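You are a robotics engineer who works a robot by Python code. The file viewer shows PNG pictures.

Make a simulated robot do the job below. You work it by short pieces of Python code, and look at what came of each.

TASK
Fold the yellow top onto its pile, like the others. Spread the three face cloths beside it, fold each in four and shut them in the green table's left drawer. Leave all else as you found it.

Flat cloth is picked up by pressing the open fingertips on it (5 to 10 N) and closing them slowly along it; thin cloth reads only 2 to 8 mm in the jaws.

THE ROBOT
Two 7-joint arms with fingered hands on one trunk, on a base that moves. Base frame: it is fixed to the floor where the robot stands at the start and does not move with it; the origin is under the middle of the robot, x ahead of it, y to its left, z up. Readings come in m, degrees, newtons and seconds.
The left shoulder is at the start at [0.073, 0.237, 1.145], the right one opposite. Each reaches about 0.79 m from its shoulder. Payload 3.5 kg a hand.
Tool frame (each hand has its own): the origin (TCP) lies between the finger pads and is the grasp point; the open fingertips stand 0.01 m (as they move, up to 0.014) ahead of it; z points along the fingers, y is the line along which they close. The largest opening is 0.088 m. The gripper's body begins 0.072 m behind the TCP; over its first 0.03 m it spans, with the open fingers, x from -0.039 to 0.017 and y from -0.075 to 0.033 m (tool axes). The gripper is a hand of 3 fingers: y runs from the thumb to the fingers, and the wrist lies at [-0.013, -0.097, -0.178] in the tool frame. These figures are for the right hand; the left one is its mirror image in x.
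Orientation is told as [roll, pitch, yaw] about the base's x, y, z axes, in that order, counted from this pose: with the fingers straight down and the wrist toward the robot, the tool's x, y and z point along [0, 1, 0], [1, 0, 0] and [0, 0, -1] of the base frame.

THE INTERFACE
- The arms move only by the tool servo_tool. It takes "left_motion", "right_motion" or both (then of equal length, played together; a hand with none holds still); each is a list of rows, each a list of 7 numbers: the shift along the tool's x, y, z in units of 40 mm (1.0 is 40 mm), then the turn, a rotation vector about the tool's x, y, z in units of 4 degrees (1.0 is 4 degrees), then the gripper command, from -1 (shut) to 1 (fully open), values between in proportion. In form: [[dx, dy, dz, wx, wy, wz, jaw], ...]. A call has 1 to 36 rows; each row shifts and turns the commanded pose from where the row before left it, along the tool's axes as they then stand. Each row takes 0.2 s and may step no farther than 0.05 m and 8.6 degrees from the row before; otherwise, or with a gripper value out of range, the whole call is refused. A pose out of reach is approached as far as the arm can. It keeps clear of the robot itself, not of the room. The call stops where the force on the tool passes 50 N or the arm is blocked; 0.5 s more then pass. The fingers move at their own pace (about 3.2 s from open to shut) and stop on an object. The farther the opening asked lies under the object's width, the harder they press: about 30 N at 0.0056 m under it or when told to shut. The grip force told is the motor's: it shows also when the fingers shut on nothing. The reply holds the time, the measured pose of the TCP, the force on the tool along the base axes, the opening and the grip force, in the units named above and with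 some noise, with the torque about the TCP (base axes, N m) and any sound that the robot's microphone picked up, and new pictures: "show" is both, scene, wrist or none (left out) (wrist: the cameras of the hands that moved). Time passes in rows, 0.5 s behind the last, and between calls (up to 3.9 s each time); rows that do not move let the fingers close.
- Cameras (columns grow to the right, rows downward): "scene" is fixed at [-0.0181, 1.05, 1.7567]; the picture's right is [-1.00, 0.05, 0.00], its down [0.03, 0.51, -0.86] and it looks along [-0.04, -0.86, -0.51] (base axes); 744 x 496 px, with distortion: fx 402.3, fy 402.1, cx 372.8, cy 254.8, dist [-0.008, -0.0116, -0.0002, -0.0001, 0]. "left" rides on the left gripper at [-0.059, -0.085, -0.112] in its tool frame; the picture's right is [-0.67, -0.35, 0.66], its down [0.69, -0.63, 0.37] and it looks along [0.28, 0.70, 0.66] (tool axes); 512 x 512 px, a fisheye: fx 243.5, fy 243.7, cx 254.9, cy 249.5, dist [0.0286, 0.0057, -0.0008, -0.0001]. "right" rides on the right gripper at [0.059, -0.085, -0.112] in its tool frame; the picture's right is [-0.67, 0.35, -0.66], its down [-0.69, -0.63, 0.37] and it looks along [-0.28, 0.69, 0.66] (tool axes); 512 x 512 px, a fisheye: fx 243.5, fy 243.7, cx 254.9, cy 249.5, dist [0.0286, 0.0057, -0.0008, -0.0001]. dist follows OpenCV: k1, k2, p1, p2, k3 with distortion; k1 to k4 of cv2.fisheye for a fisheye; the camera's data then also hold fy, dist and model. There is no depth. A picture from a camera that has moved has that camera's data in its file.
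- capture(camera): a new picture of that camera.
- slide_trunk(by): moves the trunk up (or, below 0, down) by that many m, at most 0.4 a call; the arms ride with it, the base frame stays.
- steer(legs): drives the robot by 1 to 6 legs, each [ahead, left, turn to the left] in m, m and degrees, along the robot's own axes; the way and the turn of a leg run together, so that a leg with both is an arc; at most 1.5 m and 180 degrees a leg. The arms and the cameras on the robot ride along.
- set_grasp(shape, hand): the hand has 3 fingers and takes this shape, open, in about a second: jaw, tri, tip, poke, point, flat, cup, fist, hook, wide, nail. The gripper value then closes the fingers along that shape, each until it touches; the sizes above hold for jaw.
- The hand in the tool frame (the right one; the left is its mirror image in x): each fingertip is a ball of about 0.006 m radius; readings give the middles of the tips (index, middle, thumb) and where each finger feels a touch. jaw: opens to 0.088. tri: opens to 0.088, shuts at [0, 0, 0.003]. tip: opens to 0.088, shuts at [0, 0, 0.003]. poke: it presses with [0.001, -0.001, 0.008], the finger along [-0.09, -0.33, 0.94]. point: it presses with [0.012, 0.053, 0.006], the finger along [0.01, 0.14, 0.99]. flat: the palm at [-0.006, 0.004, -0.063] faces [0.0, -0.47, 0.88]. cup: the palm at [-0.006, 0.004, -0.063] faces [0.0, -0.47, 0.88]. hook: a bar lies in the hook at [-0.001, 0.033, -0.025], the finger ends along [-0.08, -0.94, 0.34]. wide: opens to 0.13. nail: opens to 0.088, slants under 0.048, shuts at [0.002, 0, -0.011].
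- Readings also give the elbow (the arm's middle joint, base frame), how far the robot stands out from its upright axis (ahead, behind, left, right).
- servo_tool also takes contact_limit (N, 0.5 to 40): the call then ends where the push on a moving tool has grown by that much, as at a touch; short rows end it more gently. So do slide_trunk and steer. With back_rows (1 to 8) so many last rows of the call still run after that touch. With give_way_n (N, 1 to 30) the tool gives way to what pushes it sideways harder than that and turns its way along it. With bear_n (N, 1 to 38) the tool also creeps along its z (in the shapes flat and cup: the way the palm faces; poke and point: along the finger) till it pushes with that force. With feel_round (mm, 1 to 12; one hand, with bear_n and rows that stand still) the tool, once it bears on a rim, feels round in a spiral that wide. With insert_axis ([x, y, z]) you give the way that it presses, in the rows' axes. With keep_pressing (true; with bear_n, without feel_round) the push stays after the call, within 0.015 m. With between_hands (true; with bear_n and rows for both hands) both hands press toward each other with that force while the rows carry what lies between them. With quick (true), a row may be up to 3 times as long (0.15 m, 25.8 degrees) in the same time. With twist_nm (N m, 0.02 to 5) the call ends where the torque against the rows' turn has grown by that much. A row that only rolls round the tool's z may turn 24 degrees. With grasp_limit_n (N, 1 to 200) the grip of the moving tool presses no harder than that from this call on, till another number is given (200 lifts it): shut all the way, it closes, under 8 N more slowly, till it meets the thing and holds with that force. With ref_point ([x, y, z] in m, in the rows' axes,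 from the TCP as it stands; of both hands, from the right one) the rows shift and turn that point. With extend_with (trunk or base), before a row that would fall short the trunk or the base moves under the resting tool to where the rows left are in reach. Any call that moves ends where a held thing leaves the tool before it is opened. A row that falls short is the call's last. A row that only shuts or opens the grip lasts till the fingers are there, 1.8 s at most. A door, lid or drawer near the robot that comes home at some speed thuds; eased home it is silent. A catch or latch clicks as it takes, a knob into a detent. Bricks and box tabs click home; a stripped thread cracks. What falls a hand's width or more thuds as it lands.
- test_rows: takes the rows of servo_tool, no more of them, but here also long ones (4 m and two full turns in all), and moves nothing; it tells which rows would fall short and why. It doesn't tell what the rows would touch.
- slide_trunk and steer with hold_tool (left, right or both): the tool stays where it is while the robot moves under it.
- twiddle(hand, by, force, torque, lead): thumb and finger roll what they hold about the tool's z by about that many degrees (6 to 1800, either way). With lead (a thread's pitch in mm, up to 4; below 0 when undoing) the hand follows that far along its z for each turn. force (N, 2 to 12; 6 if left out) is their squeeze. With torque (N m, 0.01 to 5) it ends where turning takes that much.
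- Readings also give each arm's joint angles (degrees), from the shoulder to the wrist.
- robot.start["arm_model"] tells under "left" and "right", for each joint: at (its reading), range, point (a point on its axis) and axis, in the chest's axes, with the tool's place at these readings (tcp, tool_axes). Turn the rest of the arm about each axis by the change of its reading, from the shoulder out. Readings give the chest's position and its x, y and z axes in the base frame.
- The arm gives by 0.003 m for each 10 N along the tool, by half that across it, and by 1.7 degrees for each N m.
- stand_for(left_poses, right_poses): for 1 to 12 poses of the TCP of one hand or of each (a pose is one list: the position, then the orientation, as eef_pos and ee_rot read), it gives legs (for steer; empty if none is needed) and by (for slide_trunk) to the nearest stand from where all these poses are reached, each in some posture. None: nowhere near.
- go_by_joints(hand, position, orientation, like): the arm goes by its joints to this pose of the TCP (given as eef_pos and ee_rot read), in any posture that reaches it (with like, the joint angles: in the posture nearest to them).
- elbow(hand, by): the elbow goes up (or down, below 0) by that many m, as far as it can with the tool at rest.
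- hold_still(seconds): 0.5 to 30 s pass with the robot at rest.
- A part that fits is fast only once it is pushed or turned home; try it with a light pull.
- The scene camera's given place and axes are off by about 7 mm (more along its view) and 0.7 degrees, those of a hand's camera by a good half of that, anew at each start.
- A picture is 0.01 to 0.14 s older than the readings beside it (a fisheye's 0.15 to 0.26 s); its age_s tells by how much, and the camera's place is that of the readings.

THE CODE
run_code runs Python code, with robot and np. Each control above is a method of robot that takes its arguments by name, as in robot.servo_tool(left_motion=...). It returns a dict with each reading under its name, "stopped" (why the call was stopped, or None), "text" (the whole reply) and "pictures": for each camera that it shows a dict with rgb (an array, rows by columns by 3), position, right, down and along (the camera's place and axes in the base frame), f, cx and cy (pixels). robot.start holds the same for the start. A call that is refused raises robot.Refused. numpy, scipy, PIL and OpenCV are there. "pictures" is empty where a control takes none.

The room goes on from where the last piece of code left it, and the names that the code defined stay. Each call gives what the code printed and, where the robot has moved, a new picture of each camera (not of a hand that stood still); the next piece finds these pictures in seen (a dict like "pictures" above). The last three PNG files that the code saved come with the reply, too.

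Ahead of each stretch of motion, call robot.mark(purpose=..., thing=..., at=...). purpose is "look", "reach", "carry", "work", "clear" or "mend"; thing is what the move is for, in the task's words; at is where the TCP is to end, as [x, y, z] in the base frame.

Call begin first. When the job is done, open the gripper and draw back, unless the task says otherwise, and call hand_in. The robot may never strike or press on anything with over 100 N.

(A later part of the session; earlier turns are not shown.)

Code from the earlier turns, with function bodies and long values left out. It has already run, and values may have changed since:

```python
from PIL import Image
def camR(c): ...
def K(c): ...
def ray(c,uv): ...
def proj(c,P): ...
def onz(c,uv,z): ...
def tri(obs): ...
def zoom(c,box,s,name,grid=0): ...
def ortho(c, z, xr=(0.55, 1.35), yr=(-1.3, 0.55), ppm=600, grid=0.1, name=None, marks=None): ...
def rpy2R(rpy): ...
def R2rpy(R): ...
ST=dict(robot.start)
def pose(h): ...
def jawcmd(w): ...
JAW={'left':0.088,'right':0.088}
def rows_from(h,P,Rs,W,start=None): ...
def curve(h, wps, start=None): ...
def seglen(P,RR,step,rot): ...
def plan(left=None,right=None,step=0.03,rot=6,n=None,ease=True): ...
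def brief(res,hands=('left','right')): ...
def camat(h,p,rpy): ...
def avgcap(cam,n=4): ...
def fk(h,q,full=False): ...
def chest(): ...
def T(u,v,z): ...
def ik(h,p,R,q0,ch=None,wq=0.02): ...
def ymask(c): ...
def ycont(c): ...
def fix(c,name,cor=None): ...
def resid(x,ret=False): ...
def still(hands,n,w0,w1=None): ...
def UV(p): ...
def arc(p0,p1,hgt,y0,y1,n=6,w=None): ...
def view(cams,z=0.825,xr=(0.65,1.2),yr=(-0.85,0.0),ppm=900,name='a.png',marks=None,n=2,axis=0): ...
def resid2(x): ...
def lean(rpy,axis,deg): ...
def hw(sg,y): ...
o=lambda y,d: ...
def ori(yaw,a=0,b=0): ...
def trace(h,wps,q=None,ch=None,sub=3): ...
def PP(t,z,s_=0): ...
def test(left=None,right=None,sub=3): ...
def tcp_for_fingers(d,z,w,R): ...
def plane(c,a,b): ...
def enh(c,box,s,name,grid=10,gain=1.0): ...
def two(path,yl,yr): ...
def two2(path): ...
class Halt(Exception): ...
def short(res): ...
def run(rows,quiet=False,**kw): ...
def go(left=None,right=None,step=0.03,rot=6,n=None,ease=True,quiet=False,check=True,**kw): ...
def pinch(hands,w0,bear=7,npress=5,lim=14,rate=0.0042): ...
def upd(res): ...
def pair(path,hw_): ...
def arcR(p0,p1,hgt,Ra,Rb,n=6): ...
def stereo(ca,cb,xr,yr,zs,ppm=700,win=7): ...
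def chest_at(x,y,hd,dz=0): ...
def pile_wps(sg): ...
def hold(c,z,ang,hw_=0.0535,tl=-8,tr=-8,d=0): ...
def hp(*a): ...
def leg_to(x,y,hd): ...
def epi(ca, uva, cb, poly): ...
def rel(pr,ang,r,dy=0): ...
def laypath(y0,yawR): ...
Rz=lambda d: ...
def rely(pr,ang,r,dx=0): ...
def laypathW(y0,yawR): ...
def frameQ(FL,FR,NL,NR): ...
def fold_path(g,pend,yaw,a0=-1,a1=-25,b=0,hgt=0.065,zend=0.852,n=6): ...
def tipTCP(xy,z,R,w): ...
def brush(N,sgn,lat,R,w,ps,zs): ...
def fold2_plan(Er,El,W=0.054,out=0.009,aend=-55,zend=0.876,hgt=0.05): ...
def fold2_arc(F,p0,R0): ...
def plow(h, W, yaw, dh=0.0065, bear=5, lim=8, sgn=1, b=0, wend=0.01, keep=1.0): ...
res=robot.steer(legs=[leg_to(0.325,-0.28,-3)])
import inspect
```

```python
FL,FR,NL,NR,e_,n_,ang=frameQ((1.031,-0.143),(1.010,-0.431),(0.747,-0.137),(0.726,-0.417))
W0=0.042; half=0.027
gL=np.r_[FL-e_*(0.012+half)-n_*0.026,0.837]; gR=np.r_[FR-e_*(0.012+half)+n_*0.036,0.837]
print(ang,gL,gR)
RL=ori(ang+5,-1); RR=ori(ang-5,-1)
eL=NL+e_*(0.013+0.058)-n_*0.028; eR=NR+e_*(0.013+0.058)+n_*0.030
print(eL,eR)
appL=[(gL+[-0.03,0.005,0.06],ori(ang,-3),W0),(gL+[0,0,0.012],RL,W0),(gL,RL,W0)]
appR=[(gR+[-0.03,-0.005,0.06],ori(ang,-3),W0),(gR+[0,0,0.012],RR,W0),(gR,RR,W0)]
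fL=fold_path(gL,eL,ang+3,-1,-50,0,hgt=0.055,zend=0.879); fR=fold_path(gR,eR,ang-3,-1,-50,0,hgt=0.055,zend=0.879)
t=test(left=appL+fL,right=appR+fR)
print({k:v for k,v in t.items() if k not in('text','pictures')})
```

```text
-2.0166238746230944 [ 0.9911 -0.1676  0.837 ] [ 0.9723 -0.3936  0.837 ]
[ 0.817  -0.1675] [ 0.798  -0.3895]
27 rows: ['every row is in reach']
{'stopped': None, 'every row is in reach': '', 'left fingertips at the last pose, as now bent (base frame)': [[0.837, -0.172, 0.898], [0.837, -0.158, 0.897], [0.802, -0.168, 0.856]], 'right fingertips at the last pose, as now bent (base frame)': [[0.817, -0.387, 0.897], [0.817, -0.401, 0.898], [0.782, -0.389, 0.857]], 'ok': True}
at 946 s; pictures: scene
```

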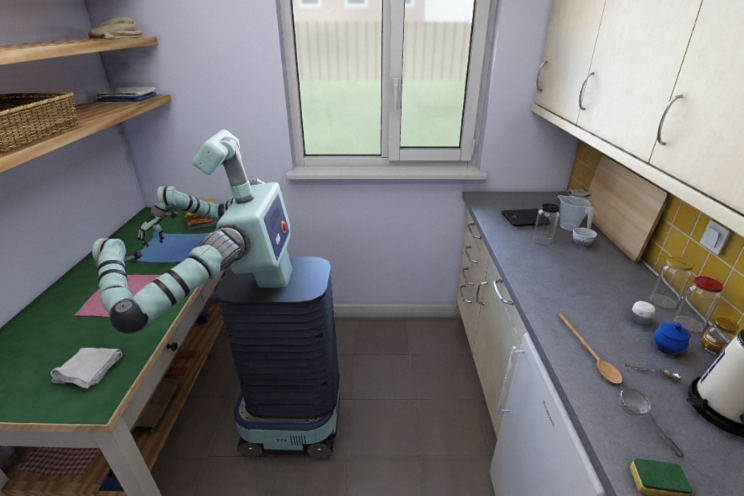

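```python
robot.mark(purpose="reach",thing="pink face cloth, far corners",at=[float(x) for x in gL])
r=go(left=appL,right=appR,step=0.028)
r=pinch(['left','right'],W0,bear=7,npress=4,lim=7,rate=0.0038)
JAW['left']=0.0;JAW['right']=0.0
```

```text
L [0.9919, -0.1668, 0.8367] [0.2, -1.0, 3.1] F [-1.2, 1.4, 2.5] w 0.0418 g 0.0 elb [0.672, 0.03, 1.017] q [63.9, 32.6, -48.9, 71.9, 53.6, -81.4, 77.9]
R [0.9728, -0.3943, 0.8371] [-0.1, -1.0, -7.2] F [1.0, 0.1, 1.5] w 0.0415 g 0.0 elb [0.633, -0.556, 0.982] q [60.8, 17.4, -35.5, 68.1, 42.2, -88.3, 72.8]
   left joints allow a turn about the tool's z of : [80.0, -60.0]
   right joints allow a turn about the tool's z of : [60.0, -80.0]
pressed [('left', 0.8347, 5.8), ('right', 0.8351, 6.8)]
left [0.9924, -0.1669, 0.8334] w 0.0163 g 6.7 Fz 6.4 tips [[-0.006, 0.0105, 0.0014], [0.0088, 0.0136, 0.0026], [-0.0008, -0.0072, -0.0002]]
right [0.9728, -0.395, 0.8341] w 0.015 g 7.2 Fz 7.0 tips [[0.0046, 0.0105, 0.0021], [-0.0088, 0.0124, 0.0031], [0.0002, -0.007, 0.0013]]
at 954 s; pictures: scene, right, left
```

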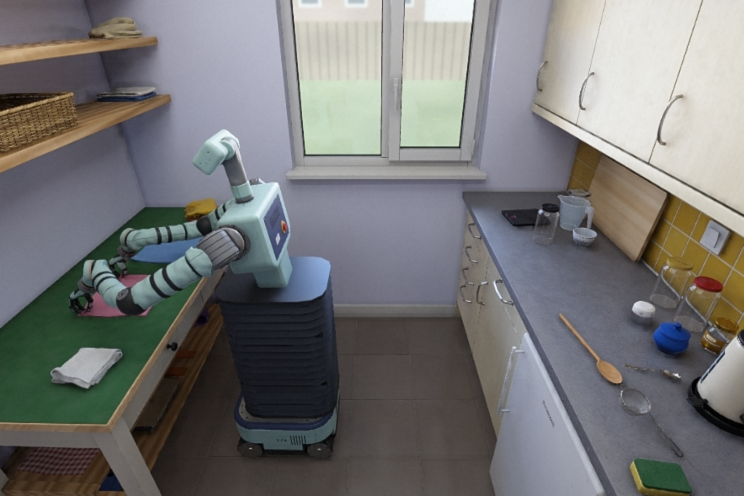

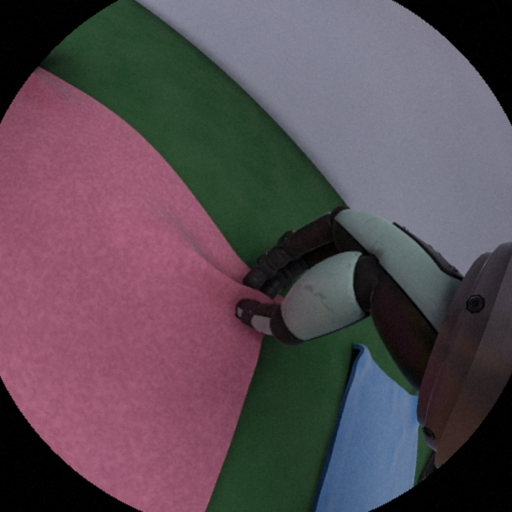

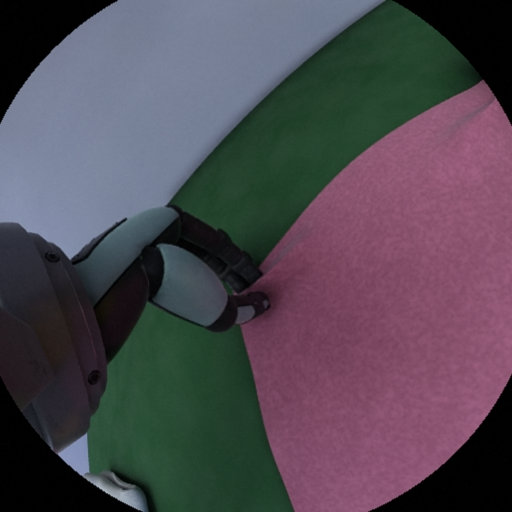

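```python
cs=view(['left','right','scene'],z=0.825,xr=(0.68,1.08),yr=(-0.52,-0.05),ppm=1000,axis=1)
```

```text
at 954 s; pictures: a.png
```

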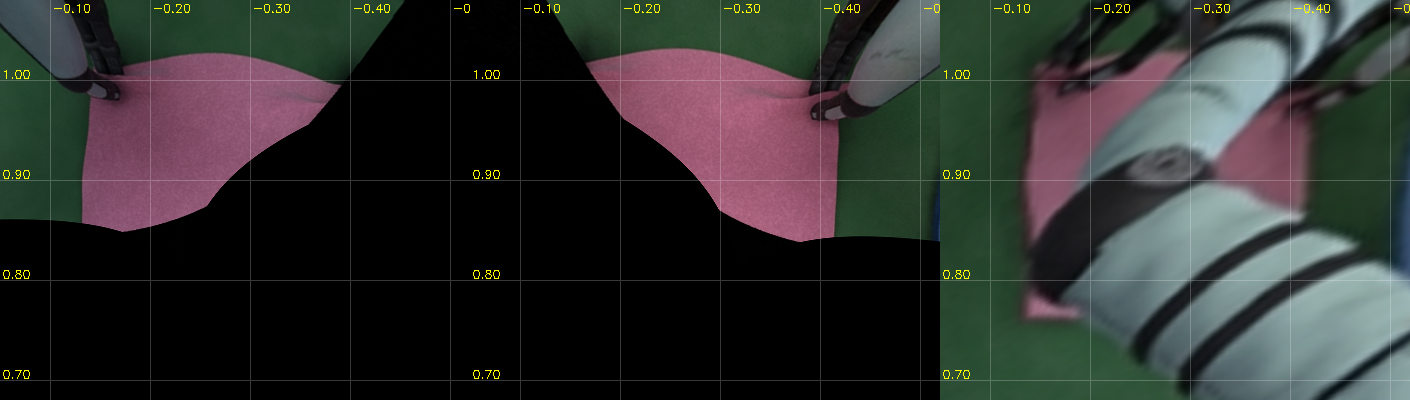

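```python
robot.mark(purpose="work",thing="pink face cloth, first fold",at=[float(eL[0]),float(eL[1]),0.879])
pL,RLn=pose('left'); pR,RRn=pose('right')
fL=[(pL+[0,0,0.005],RLn,0)]+fold_path(pL,eL,ang+3,-1,-50,0,hgt=0.055,zend=0.879)
fR=[(pR+[0,0,0.005],RRn,0)]+fold_path(pR,eR,ang-3,-1,-50,0,hgt=0.055,zend=0.879)
r=go(left=fL,right=fR,step=0.014)
cs=view(['left','right','scene'],z=0.828,xr=(0.68,1.08),yr=(-0.52,-0.05),ppm=1000,axis=1)
```

```text
L [0.8161, -0.1664, 0.877] [-0.3, -49.8, 1.0] F [0.0, 1.0, 2.1] w 0.0061 g 6.4 elb [0.548, 0.122, 0.934] q [33.6, 43.7, -63.4, 123.8, -16.5, -97.4, 117.9]
R [0.7978, -0.3901, 0.8768] [0.2, -49.6, -4.8] F [1.3, 4.3, 2.6] w 0.0082 g 7.0 elb [0.489, -0.651, 0.892] q [29.2, 31.6, -58.8, 120.6, -23.1, -91.3, 105.7]
   left joints allow a turn about the tool's z of : [140.0, -80.0]
   right joints allow a turn about the tool's z of : [60.0, -150.0]
at 959 s; pictures: scene, right, left, a.png
```

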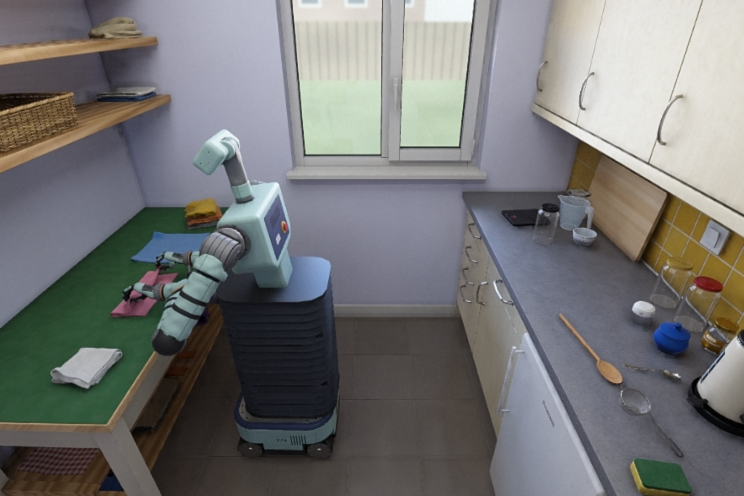

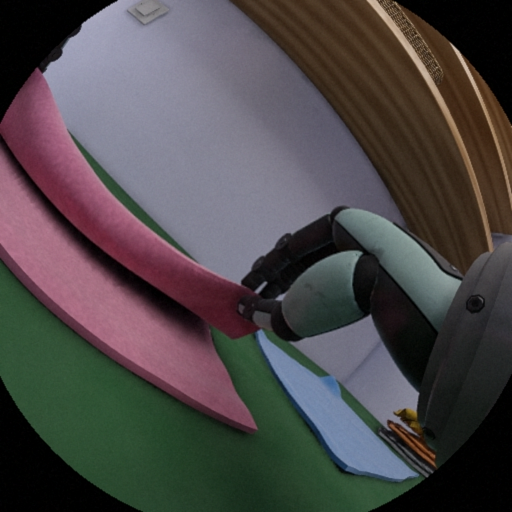

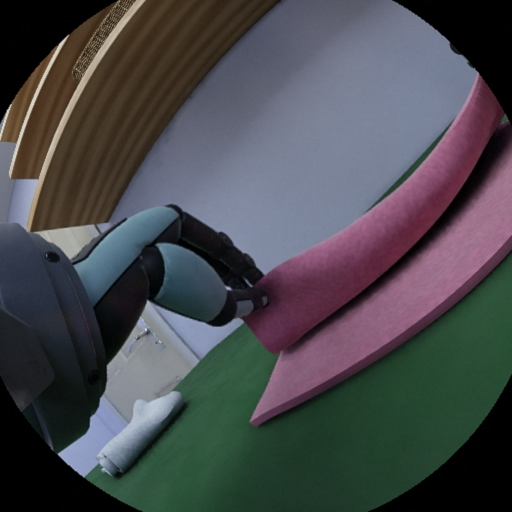

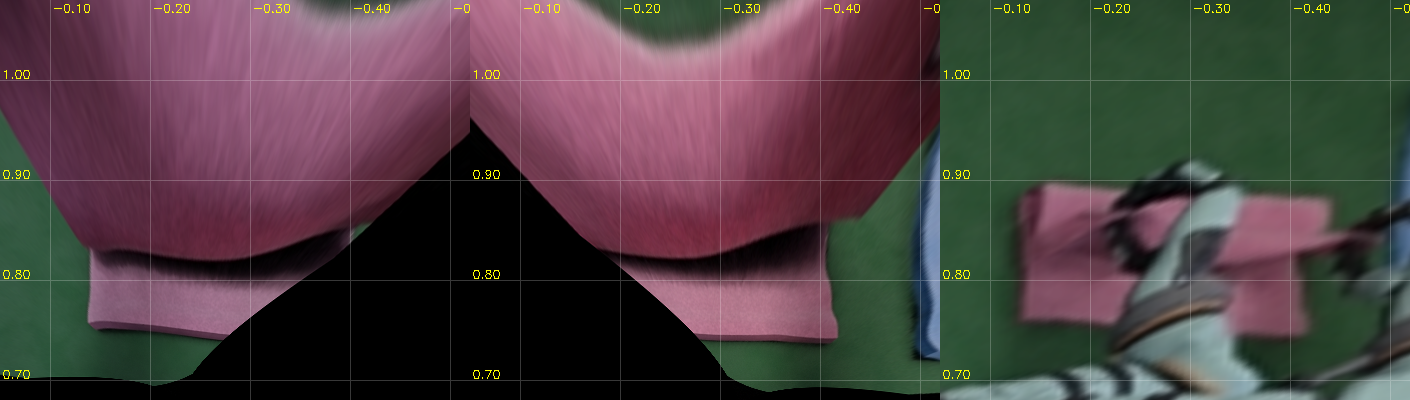

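```python
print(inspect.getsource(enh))
c=avgcap('scene',6)
enh(c,(95,240,215,335),9,'a.png',False,1.2)
c=avgcap('left',4); enh(c,(150,180,420,450),3.5,'b.png',False,1.5)
c=avgcap('right',4); enh(c,(90,180,360,450),3.5,'c.png',False,1.5)
```

```text
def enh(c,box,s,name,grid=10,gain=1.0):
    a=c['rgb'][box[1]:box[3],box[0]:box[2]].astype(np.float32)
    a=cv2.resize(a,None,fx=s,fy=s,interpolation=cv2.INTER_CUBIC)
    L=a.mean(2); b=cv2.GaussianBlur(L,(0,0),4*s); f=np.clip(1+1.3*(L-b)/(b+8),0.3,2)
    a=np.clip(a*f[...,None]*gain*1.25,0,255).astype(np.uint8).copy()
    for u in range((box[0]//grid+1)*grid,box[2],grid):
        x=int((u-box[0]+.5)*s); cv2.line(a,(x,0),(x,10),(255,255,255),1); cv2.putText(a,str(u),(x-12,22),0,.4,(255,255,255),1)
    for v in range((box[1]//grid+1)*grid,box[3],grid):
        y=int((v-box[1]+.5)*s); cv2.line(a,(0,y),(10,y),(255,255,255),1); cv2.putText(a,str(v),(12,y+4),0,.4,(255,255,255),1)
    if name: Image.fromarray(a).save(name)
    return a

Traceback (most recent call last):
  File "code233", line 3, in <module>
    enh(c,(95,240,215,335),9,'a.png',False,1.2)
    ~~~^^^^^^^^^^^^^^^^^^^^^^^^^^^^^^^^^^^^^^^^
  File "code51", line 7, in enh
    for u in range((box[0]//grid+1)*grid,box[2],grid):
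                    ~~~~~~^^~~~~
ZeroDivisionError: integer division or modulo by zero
at 959 s; pictures: none, as the robot has not moved
```

```python
c=avgcap('scene',6)
enh(c,(95,240,215,335),9,'a.png',20,1.0)
c=avgcap('left',4); enh(c,(150,180,420,450),3,'b.png',50,1.3)
c=avgcap('right',4); enh(c,(90,180,360,450),3,'c.png',50,1.3)
```

```text
at 959 s; pictures: a.png, b.png, c.png
```

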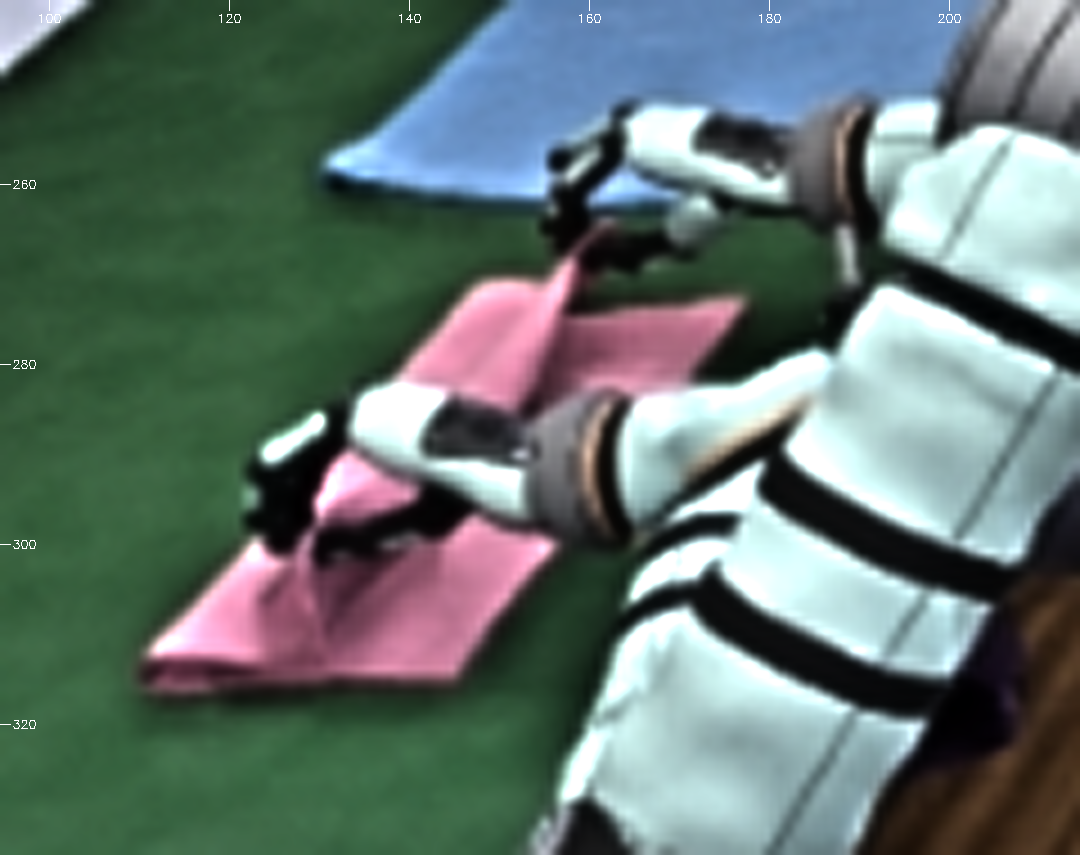

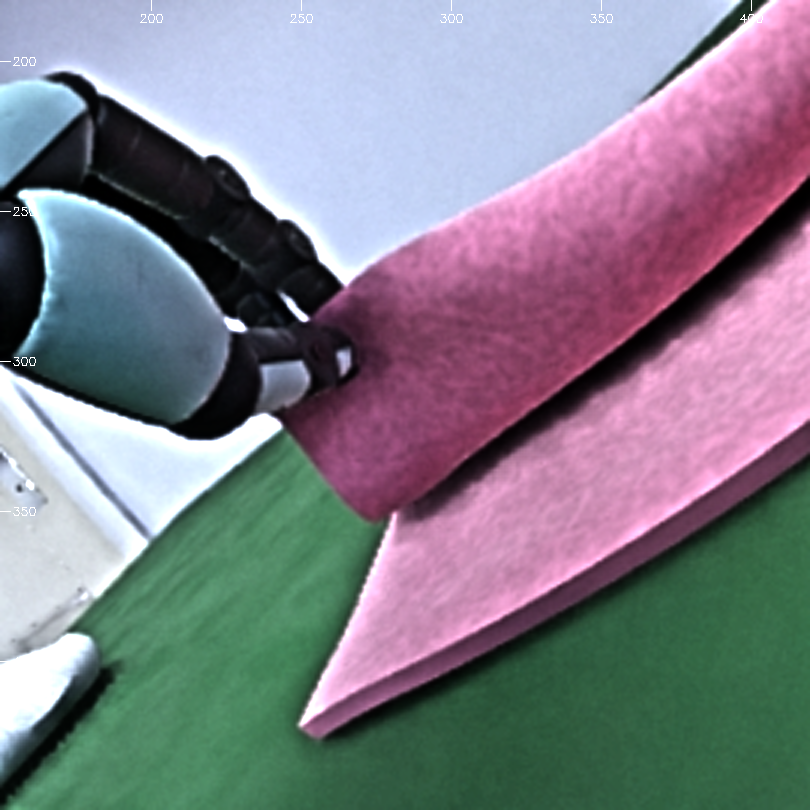

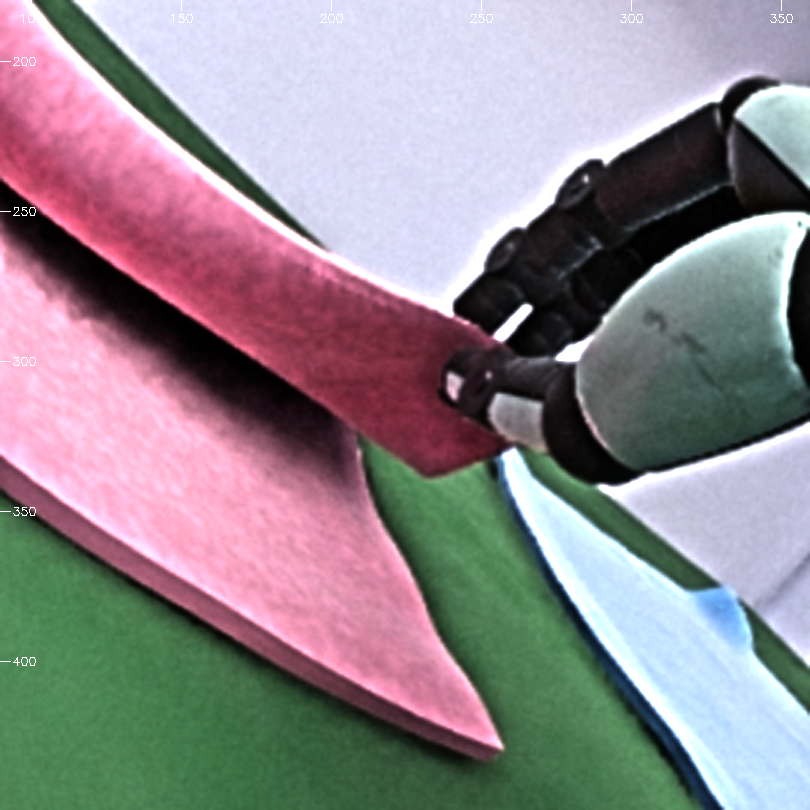

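```python
d3=np.r_[-e_,0]
pL,_=pose('left'); pR,_=pose('right')
def rel(p,yw):
    return [(p+d3*0.017+[0,0,-.005],ori(yw,-54),0),(p+d3*0.022+[0,0,-.003],ori(yw,-50),0.022),(p+d3*0.030+[0,0,.003],ori(yw,-32),0.044),(p+d3*0.032+[0,0,.008],ori(yw,-12),0.054)]
robot.mark(purpose="work",thing="pink face cloth, lay the folded edge down",at=[float(x) for x in pL+d3*0.032+[0,0,.008]])
r=go(left=rel(pL,ang+3),right=rel(pR,ang-3),n=12)
cs=view(['left','right','scene'],z=0.828,xr=(0.68,1.0),yr=(-0.52,-0.05),ppm=1000,axis=1)
```

```text
L [0.7845, -0.1658, 0.8848] [-0.1, -12.1, 1.0] F [-3.2, 1.8, 1.8] w 0.0517 g 0.0 elb [0.559, 0.088, 0.917] q [33.6, 34.8, -37.6, 132.3, 45.0, -122.2, 101.0]
R [0.7651, -0.3883, 0.8841] [-0.1, -12.4, -5.0] F [0.5, 0.4, 1.3] w 0.0524 g 0.0 elb [0.488, -0.567, 0.863] q [26.9, 13.0, -33.3, 128.8, 29.7, -123.5, 82.9]
   left joints allow a turn about the tool's z of : [320.0, -60.0]
   right joints allow a turn about the tool's z of : [30.0, -330.0]
at 962 s; pictures: scene, right, left, a.png
```

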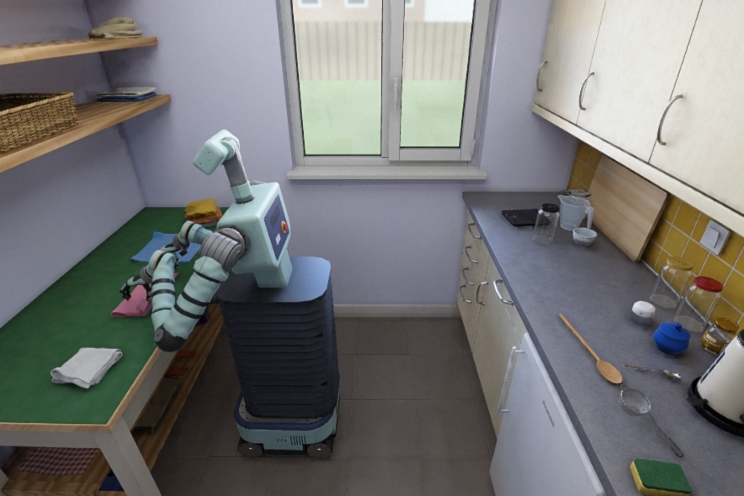

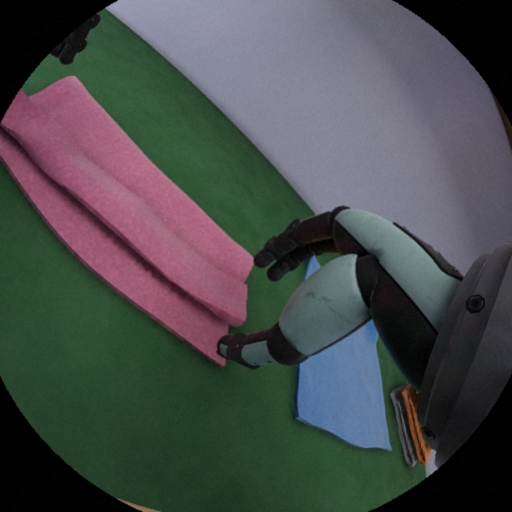

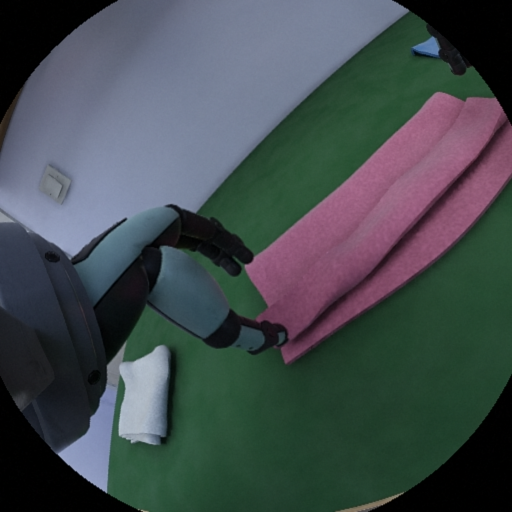

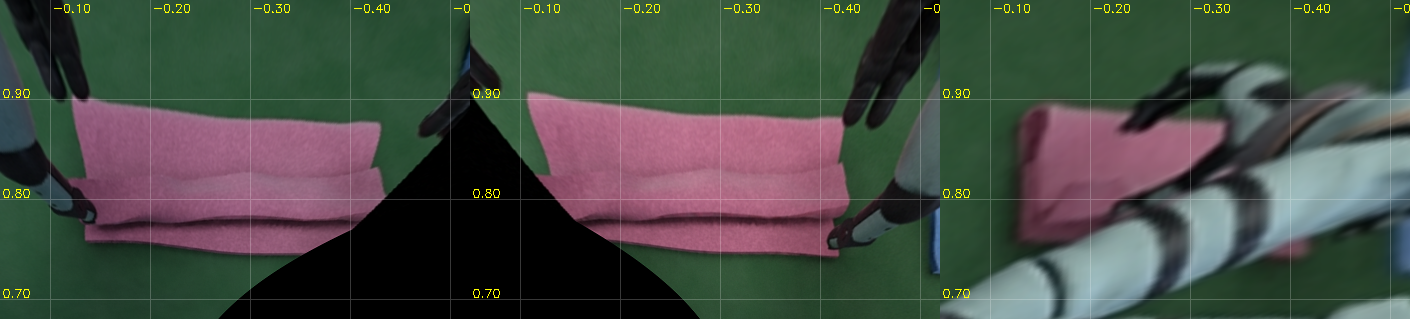

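```python
cl=fix(avgcap('left',4),'left'); cr=fix(avgcap('right',4),'right')
ims=[]
for z in (0.826,0.838):
    ims.append(np.concatenate([ortho(c,z,(0.70,0.94),(-0.47,-0.08),2000,grid=0.05) for c in (cl,cr)],1))
Image.fromarray(np.concatenate(ims,0)).save('a.png')
```

```text
at 962 s; pictures: a.png
```

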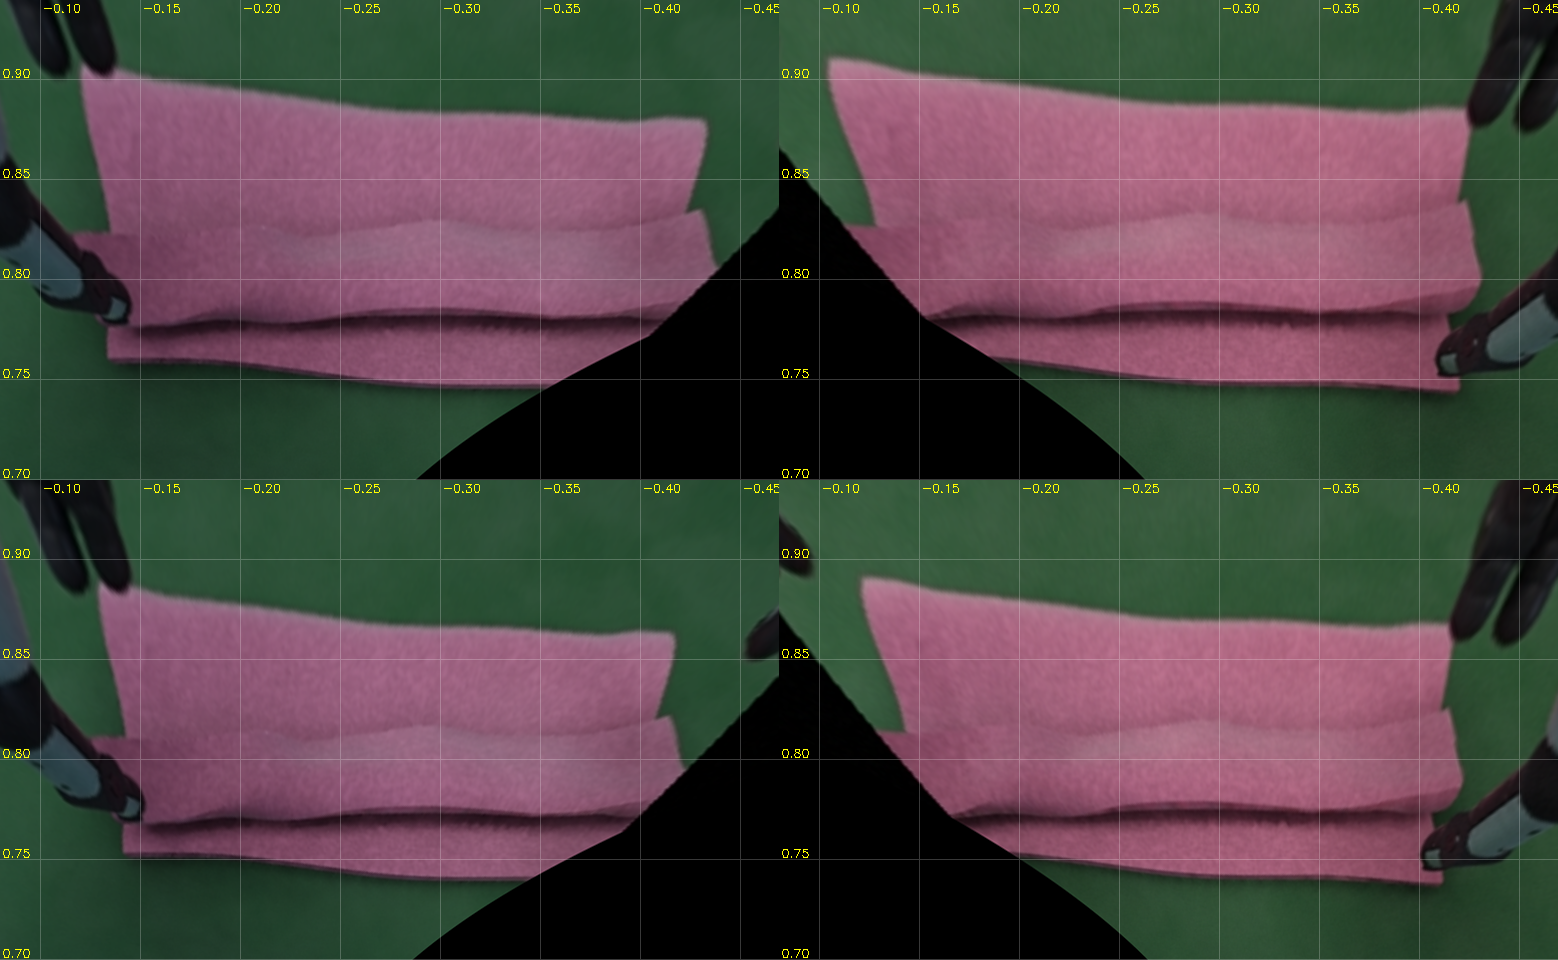

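```python
enh(cr,(130,220,290,380),6,'a.png',20,1.1); enh(cl,(400,70,512,190),8,'b.png',20,1.1)
c=avgcap('scene',8); enh(c,(100,280,170,330),16,'c.png',10,1.0)
```

```text
at 962 s; pictures: a.png, b.png, c.png
```

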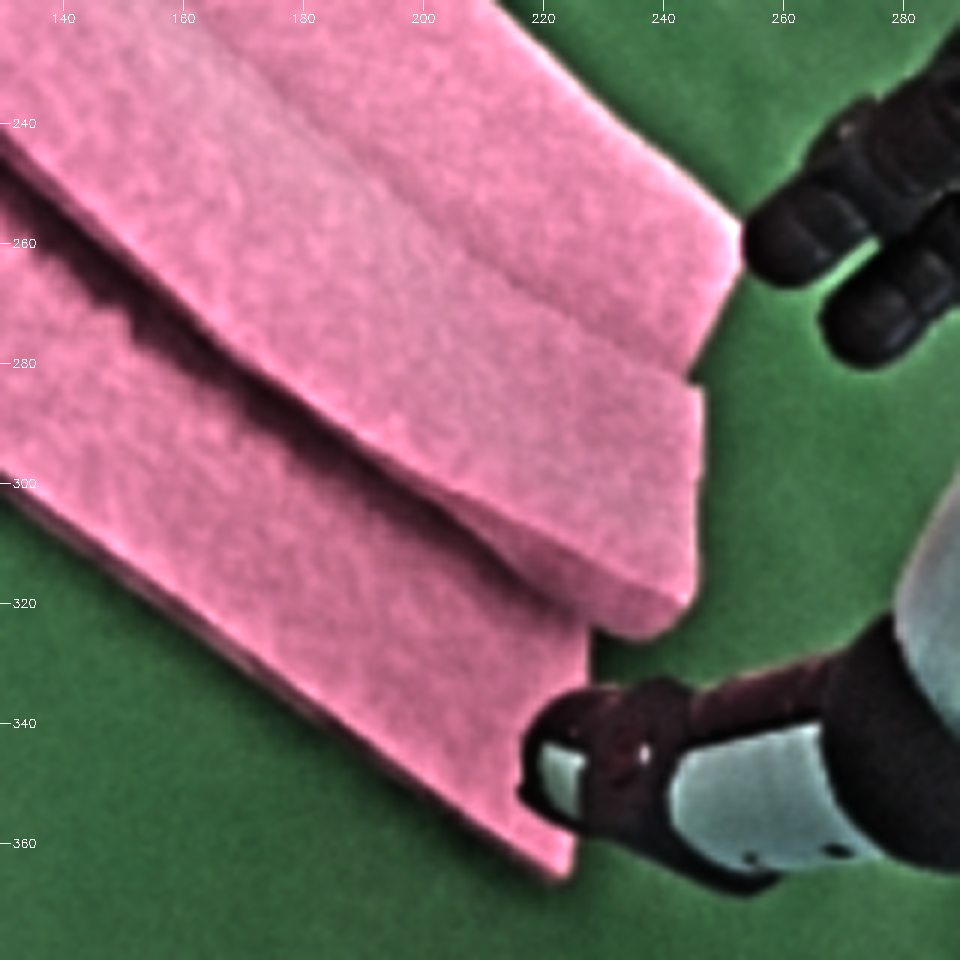

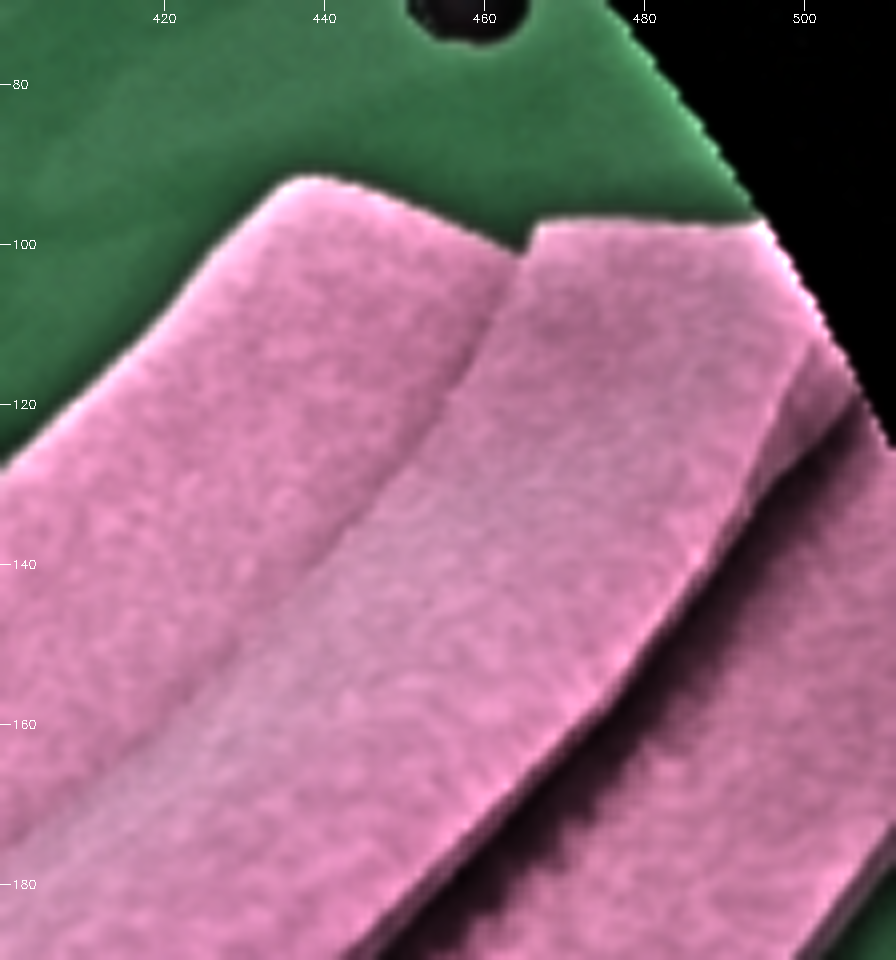

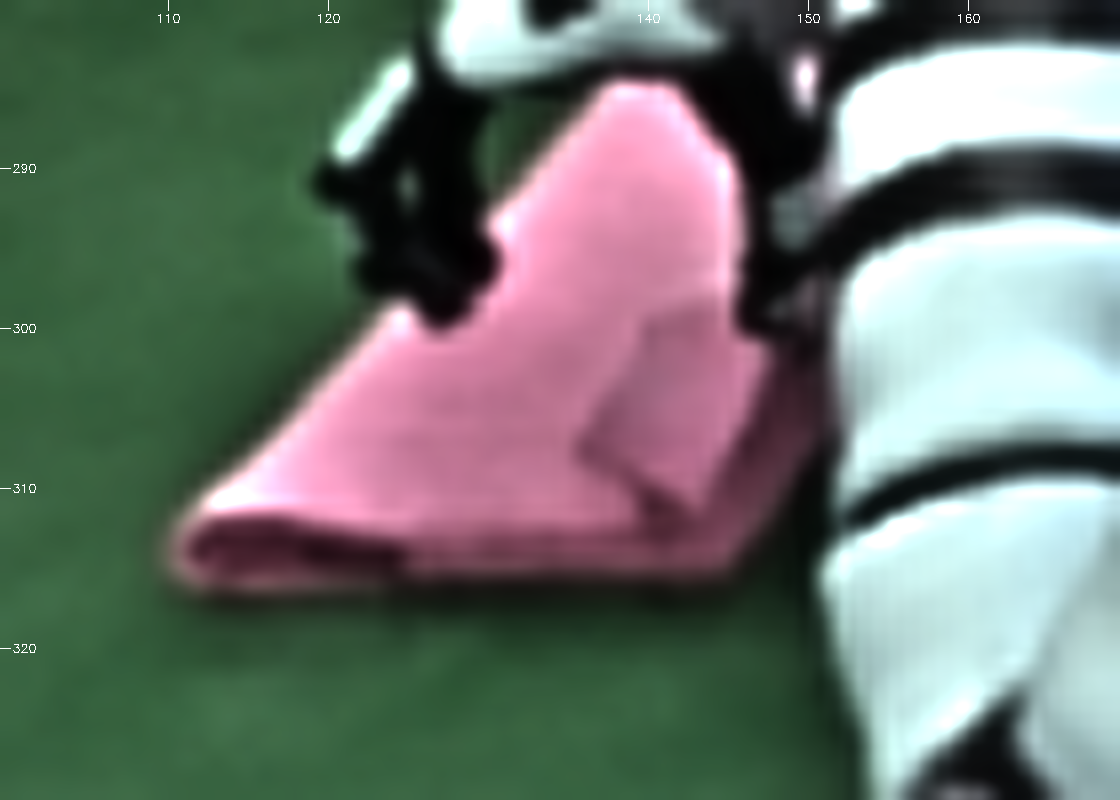

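```python
w=0.054
RbL=ori(ang-22,14); RbR=ori(ang+22,14)
def strokeW(y,xs,zs,R,w): return [(tipTCP(np.array([x,y]),z,R,w),R,w) for x,z in zip(xs,zs)]
bl=strokeW(-0.200,[0.838,0.832,0.818,0.782,0.778],[0.862,0.842,0.8385,0.8385,0.862],RbL,w)
br=strokeW(-0.355,[0.843,0.838,0.824,0.786,0.782],[0.862,0.842,0.8385,0.8385,0.862],RbR,w)
t=test(left=bl,right=br)
if t['ok']:
    robot.mark(purpose="work",thing="pink face cloth, stroke the hem out",at=[float(x) for x in bl[-1][0]])
    r=go(left=bl,right=br,step=0.014)
    cs=view(['left','right'],z=0.829,xr=(0.68,0.95),yr=(-0.47,-0.08),ppm=1800,axis=1)
```

```text
15 rows: ['every row is in reach']
L [0.749, -0.1871, 0.873] [0.0, 14.0, -24.0] F [-1.9, 1.2, 0.7] w 0.0524 g 0.2 elb [0.604, 0.089, 0.958] q [44.2, 38.2, -36.5, 123.7, 85.8, -124.8, 87.2]
R [0.7532, -0.3662, 0.8735] [-0.2, 14.3, 19.8] F [1.0, -0.1, 0.0] w 0.0527 g 0.1 elb [0.557, -0.574, 0.905] q [40.8, 15.9, -27.9, 115.9, 81.5, -143.3, 83.9]
   left joints allow a turn about the tool's z of : [130.0, -50.0]
   right joints allow a turn about the tool's z of : [20.0, -130.0]
at 965 s; pictures: scene, right, left, a.png
```

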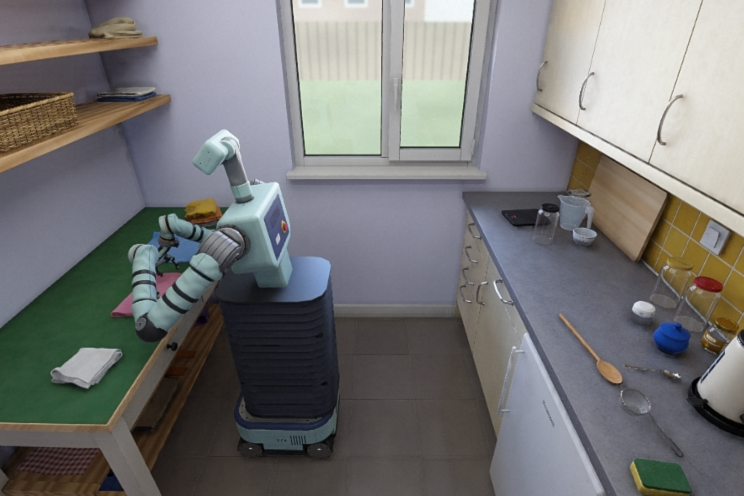

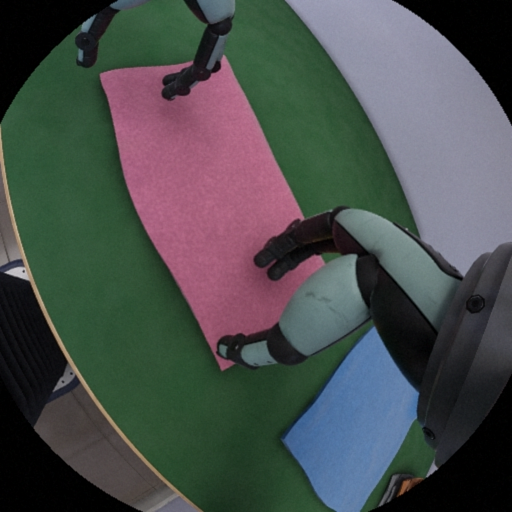

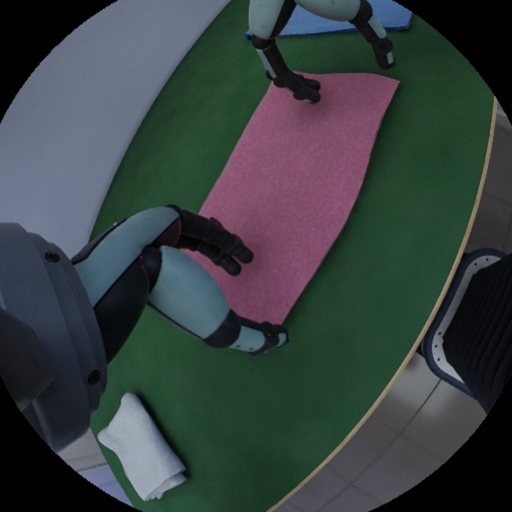

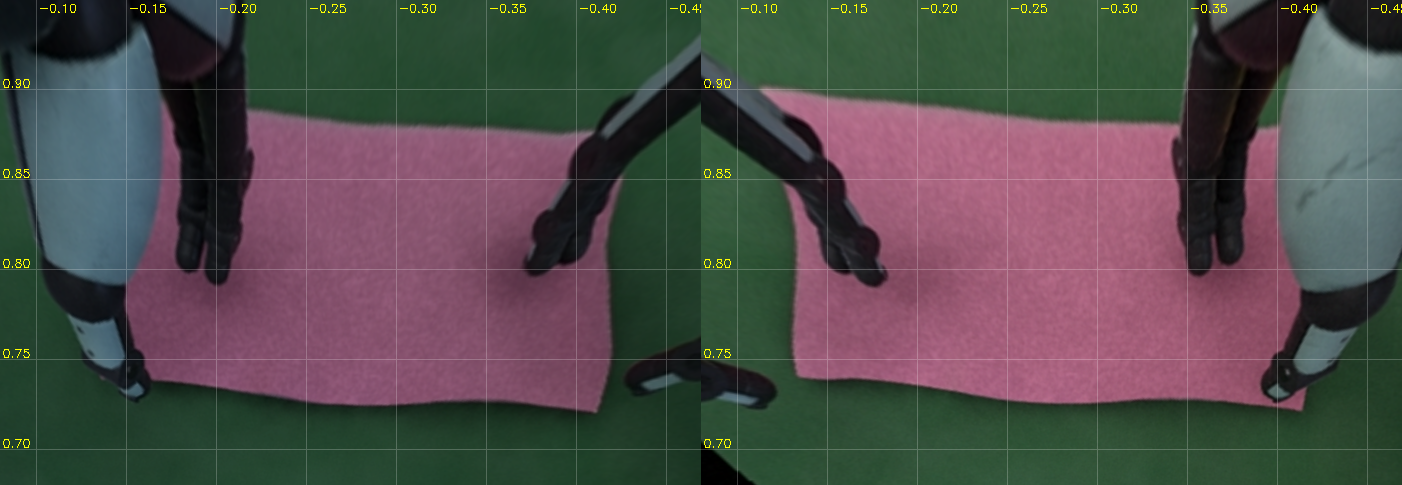

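```python
bl=strokeW(-0.200,[0.820,0.836,0.848,0.874],[0.856,0.841,0.838,0.838],RbL,w)
br=strokeW(-0.355,[0.812,0.824,0.836,0.862],[0.856,0.841,0.838,0.838],RbR,w)
robot.mark(purpose="work",thing="pink face cloth, smooth the edges together",at=[float(x) for x in bl[-1][0]])
r=go(left=bl,right=br,step=0.012)
cs=view(['left','right'],z=0.829,xr=(0.68,0.95),yr=(-0.47,-0.08),ppm=1800,axis=1)
```

```text
L [0.8459, -0.1875, 0.8494] [0.0, 14.1, -24.0] F [-4.2, 0.8, 2.1] w 0.052 g 0.0 elb [0.625, 0.053, 0.959] q [48.7, 31.6, -32.8, 99.8, 76.0, -111.7, 64.5]
R [0.8325, -0.3653, 0.8486] [0.1, 14.0, 19.9] F [0.1, -1.1, 1.2] w 0.0524 g 0.0 elb [0.585, -0.561, 0.927] q [47.3, 14.6, -26.1, 95.6, 67.3, -121.4, 62.1]
   left joints allow a turn about the tool's z of : [120.0, -50.0]
   right joints allow a turn about the tool's z of : [70.0, -110.0]
at 967 s; pictures: scene, right, left, a.png
```

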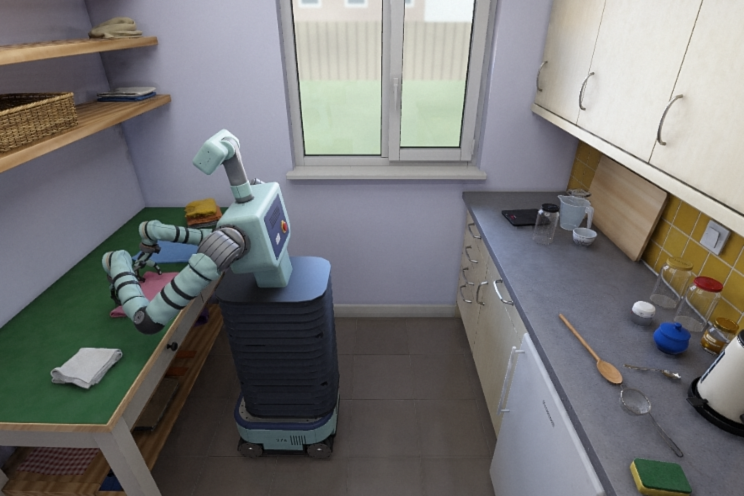

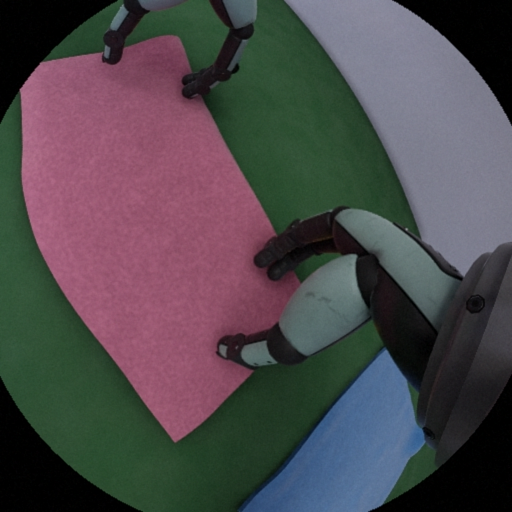

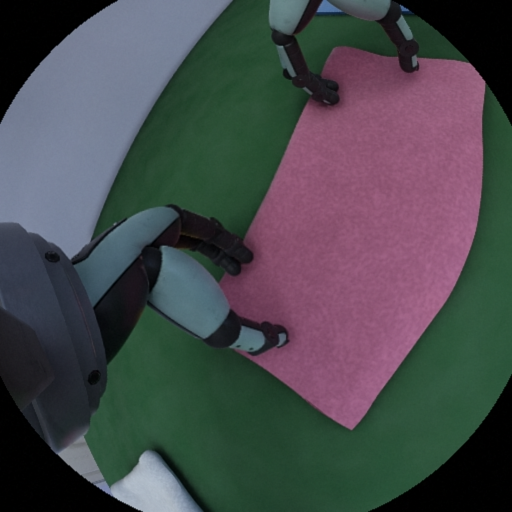

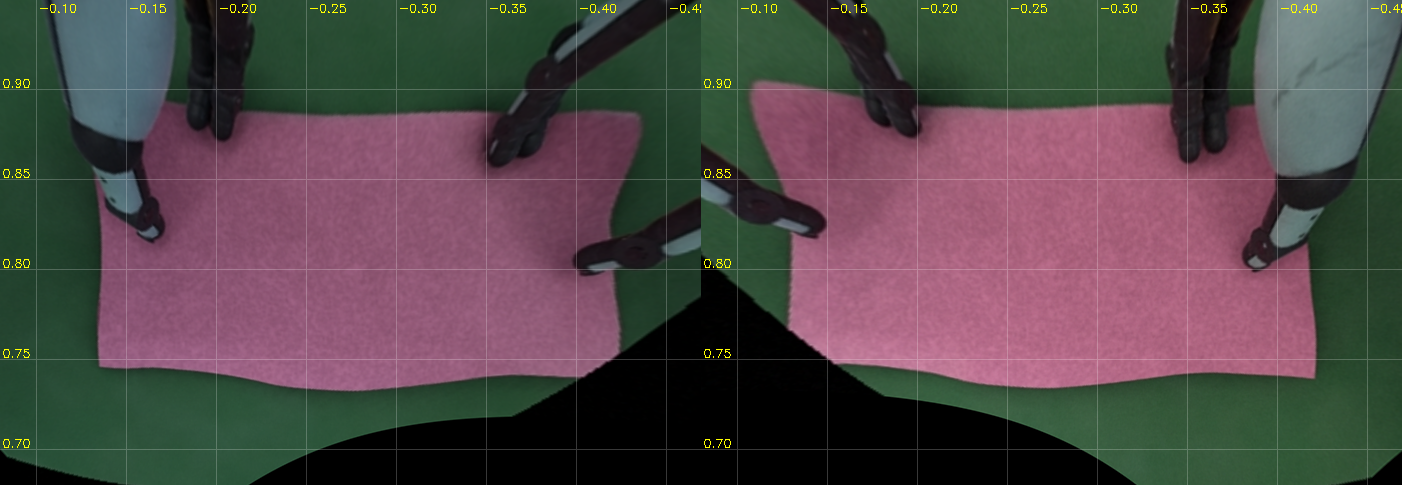

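```python
bl=strokeW(-0.200,[0.877,0.886,0.888,0.886],[0.8355,0.8355,0.842,0.868],RbL,w)
br=strokeW(-0.355,[0.864,0.869,0.870,0.868],[0.8375,0.8375,0.844,0.868],RbR,w)
r=go(left=bl,right=br,n=8)
cs=view(['left','right'],z=0.829,xr=(0.68,0.95),yr=(-0.47,-0.08),ppm=1800,axis=1)
```

```text
L [0.8577, -0.1869, 0.8783] [0.0, 14.0, -24.0] F [-0.2, 1.1, 1.0] w 0.0527 g 0.1 elb [0.639, 0.051, 0.977] q [52.7, 32.5, -31.9, 98.7, 80.7, -114.8, 66.2]
R [0.8389, -0.3661, 0.8791] [0.1, 13.9, 19.9] F [0.7, -1.4, -1.1] w 0.0527 g 0.0 elb [0.599, -0.559, 0.94] q [50.7, 14.7, -24.2, 96.0, 72.6, -127.3, 65.9]
   left joints allow a turn about the tool's z of : [120.0, -110.0]
   right joints allow a turn about the tool's z of : [60.0, -110.0]
at 970 s; pictures: scene, right, left, a.png
```

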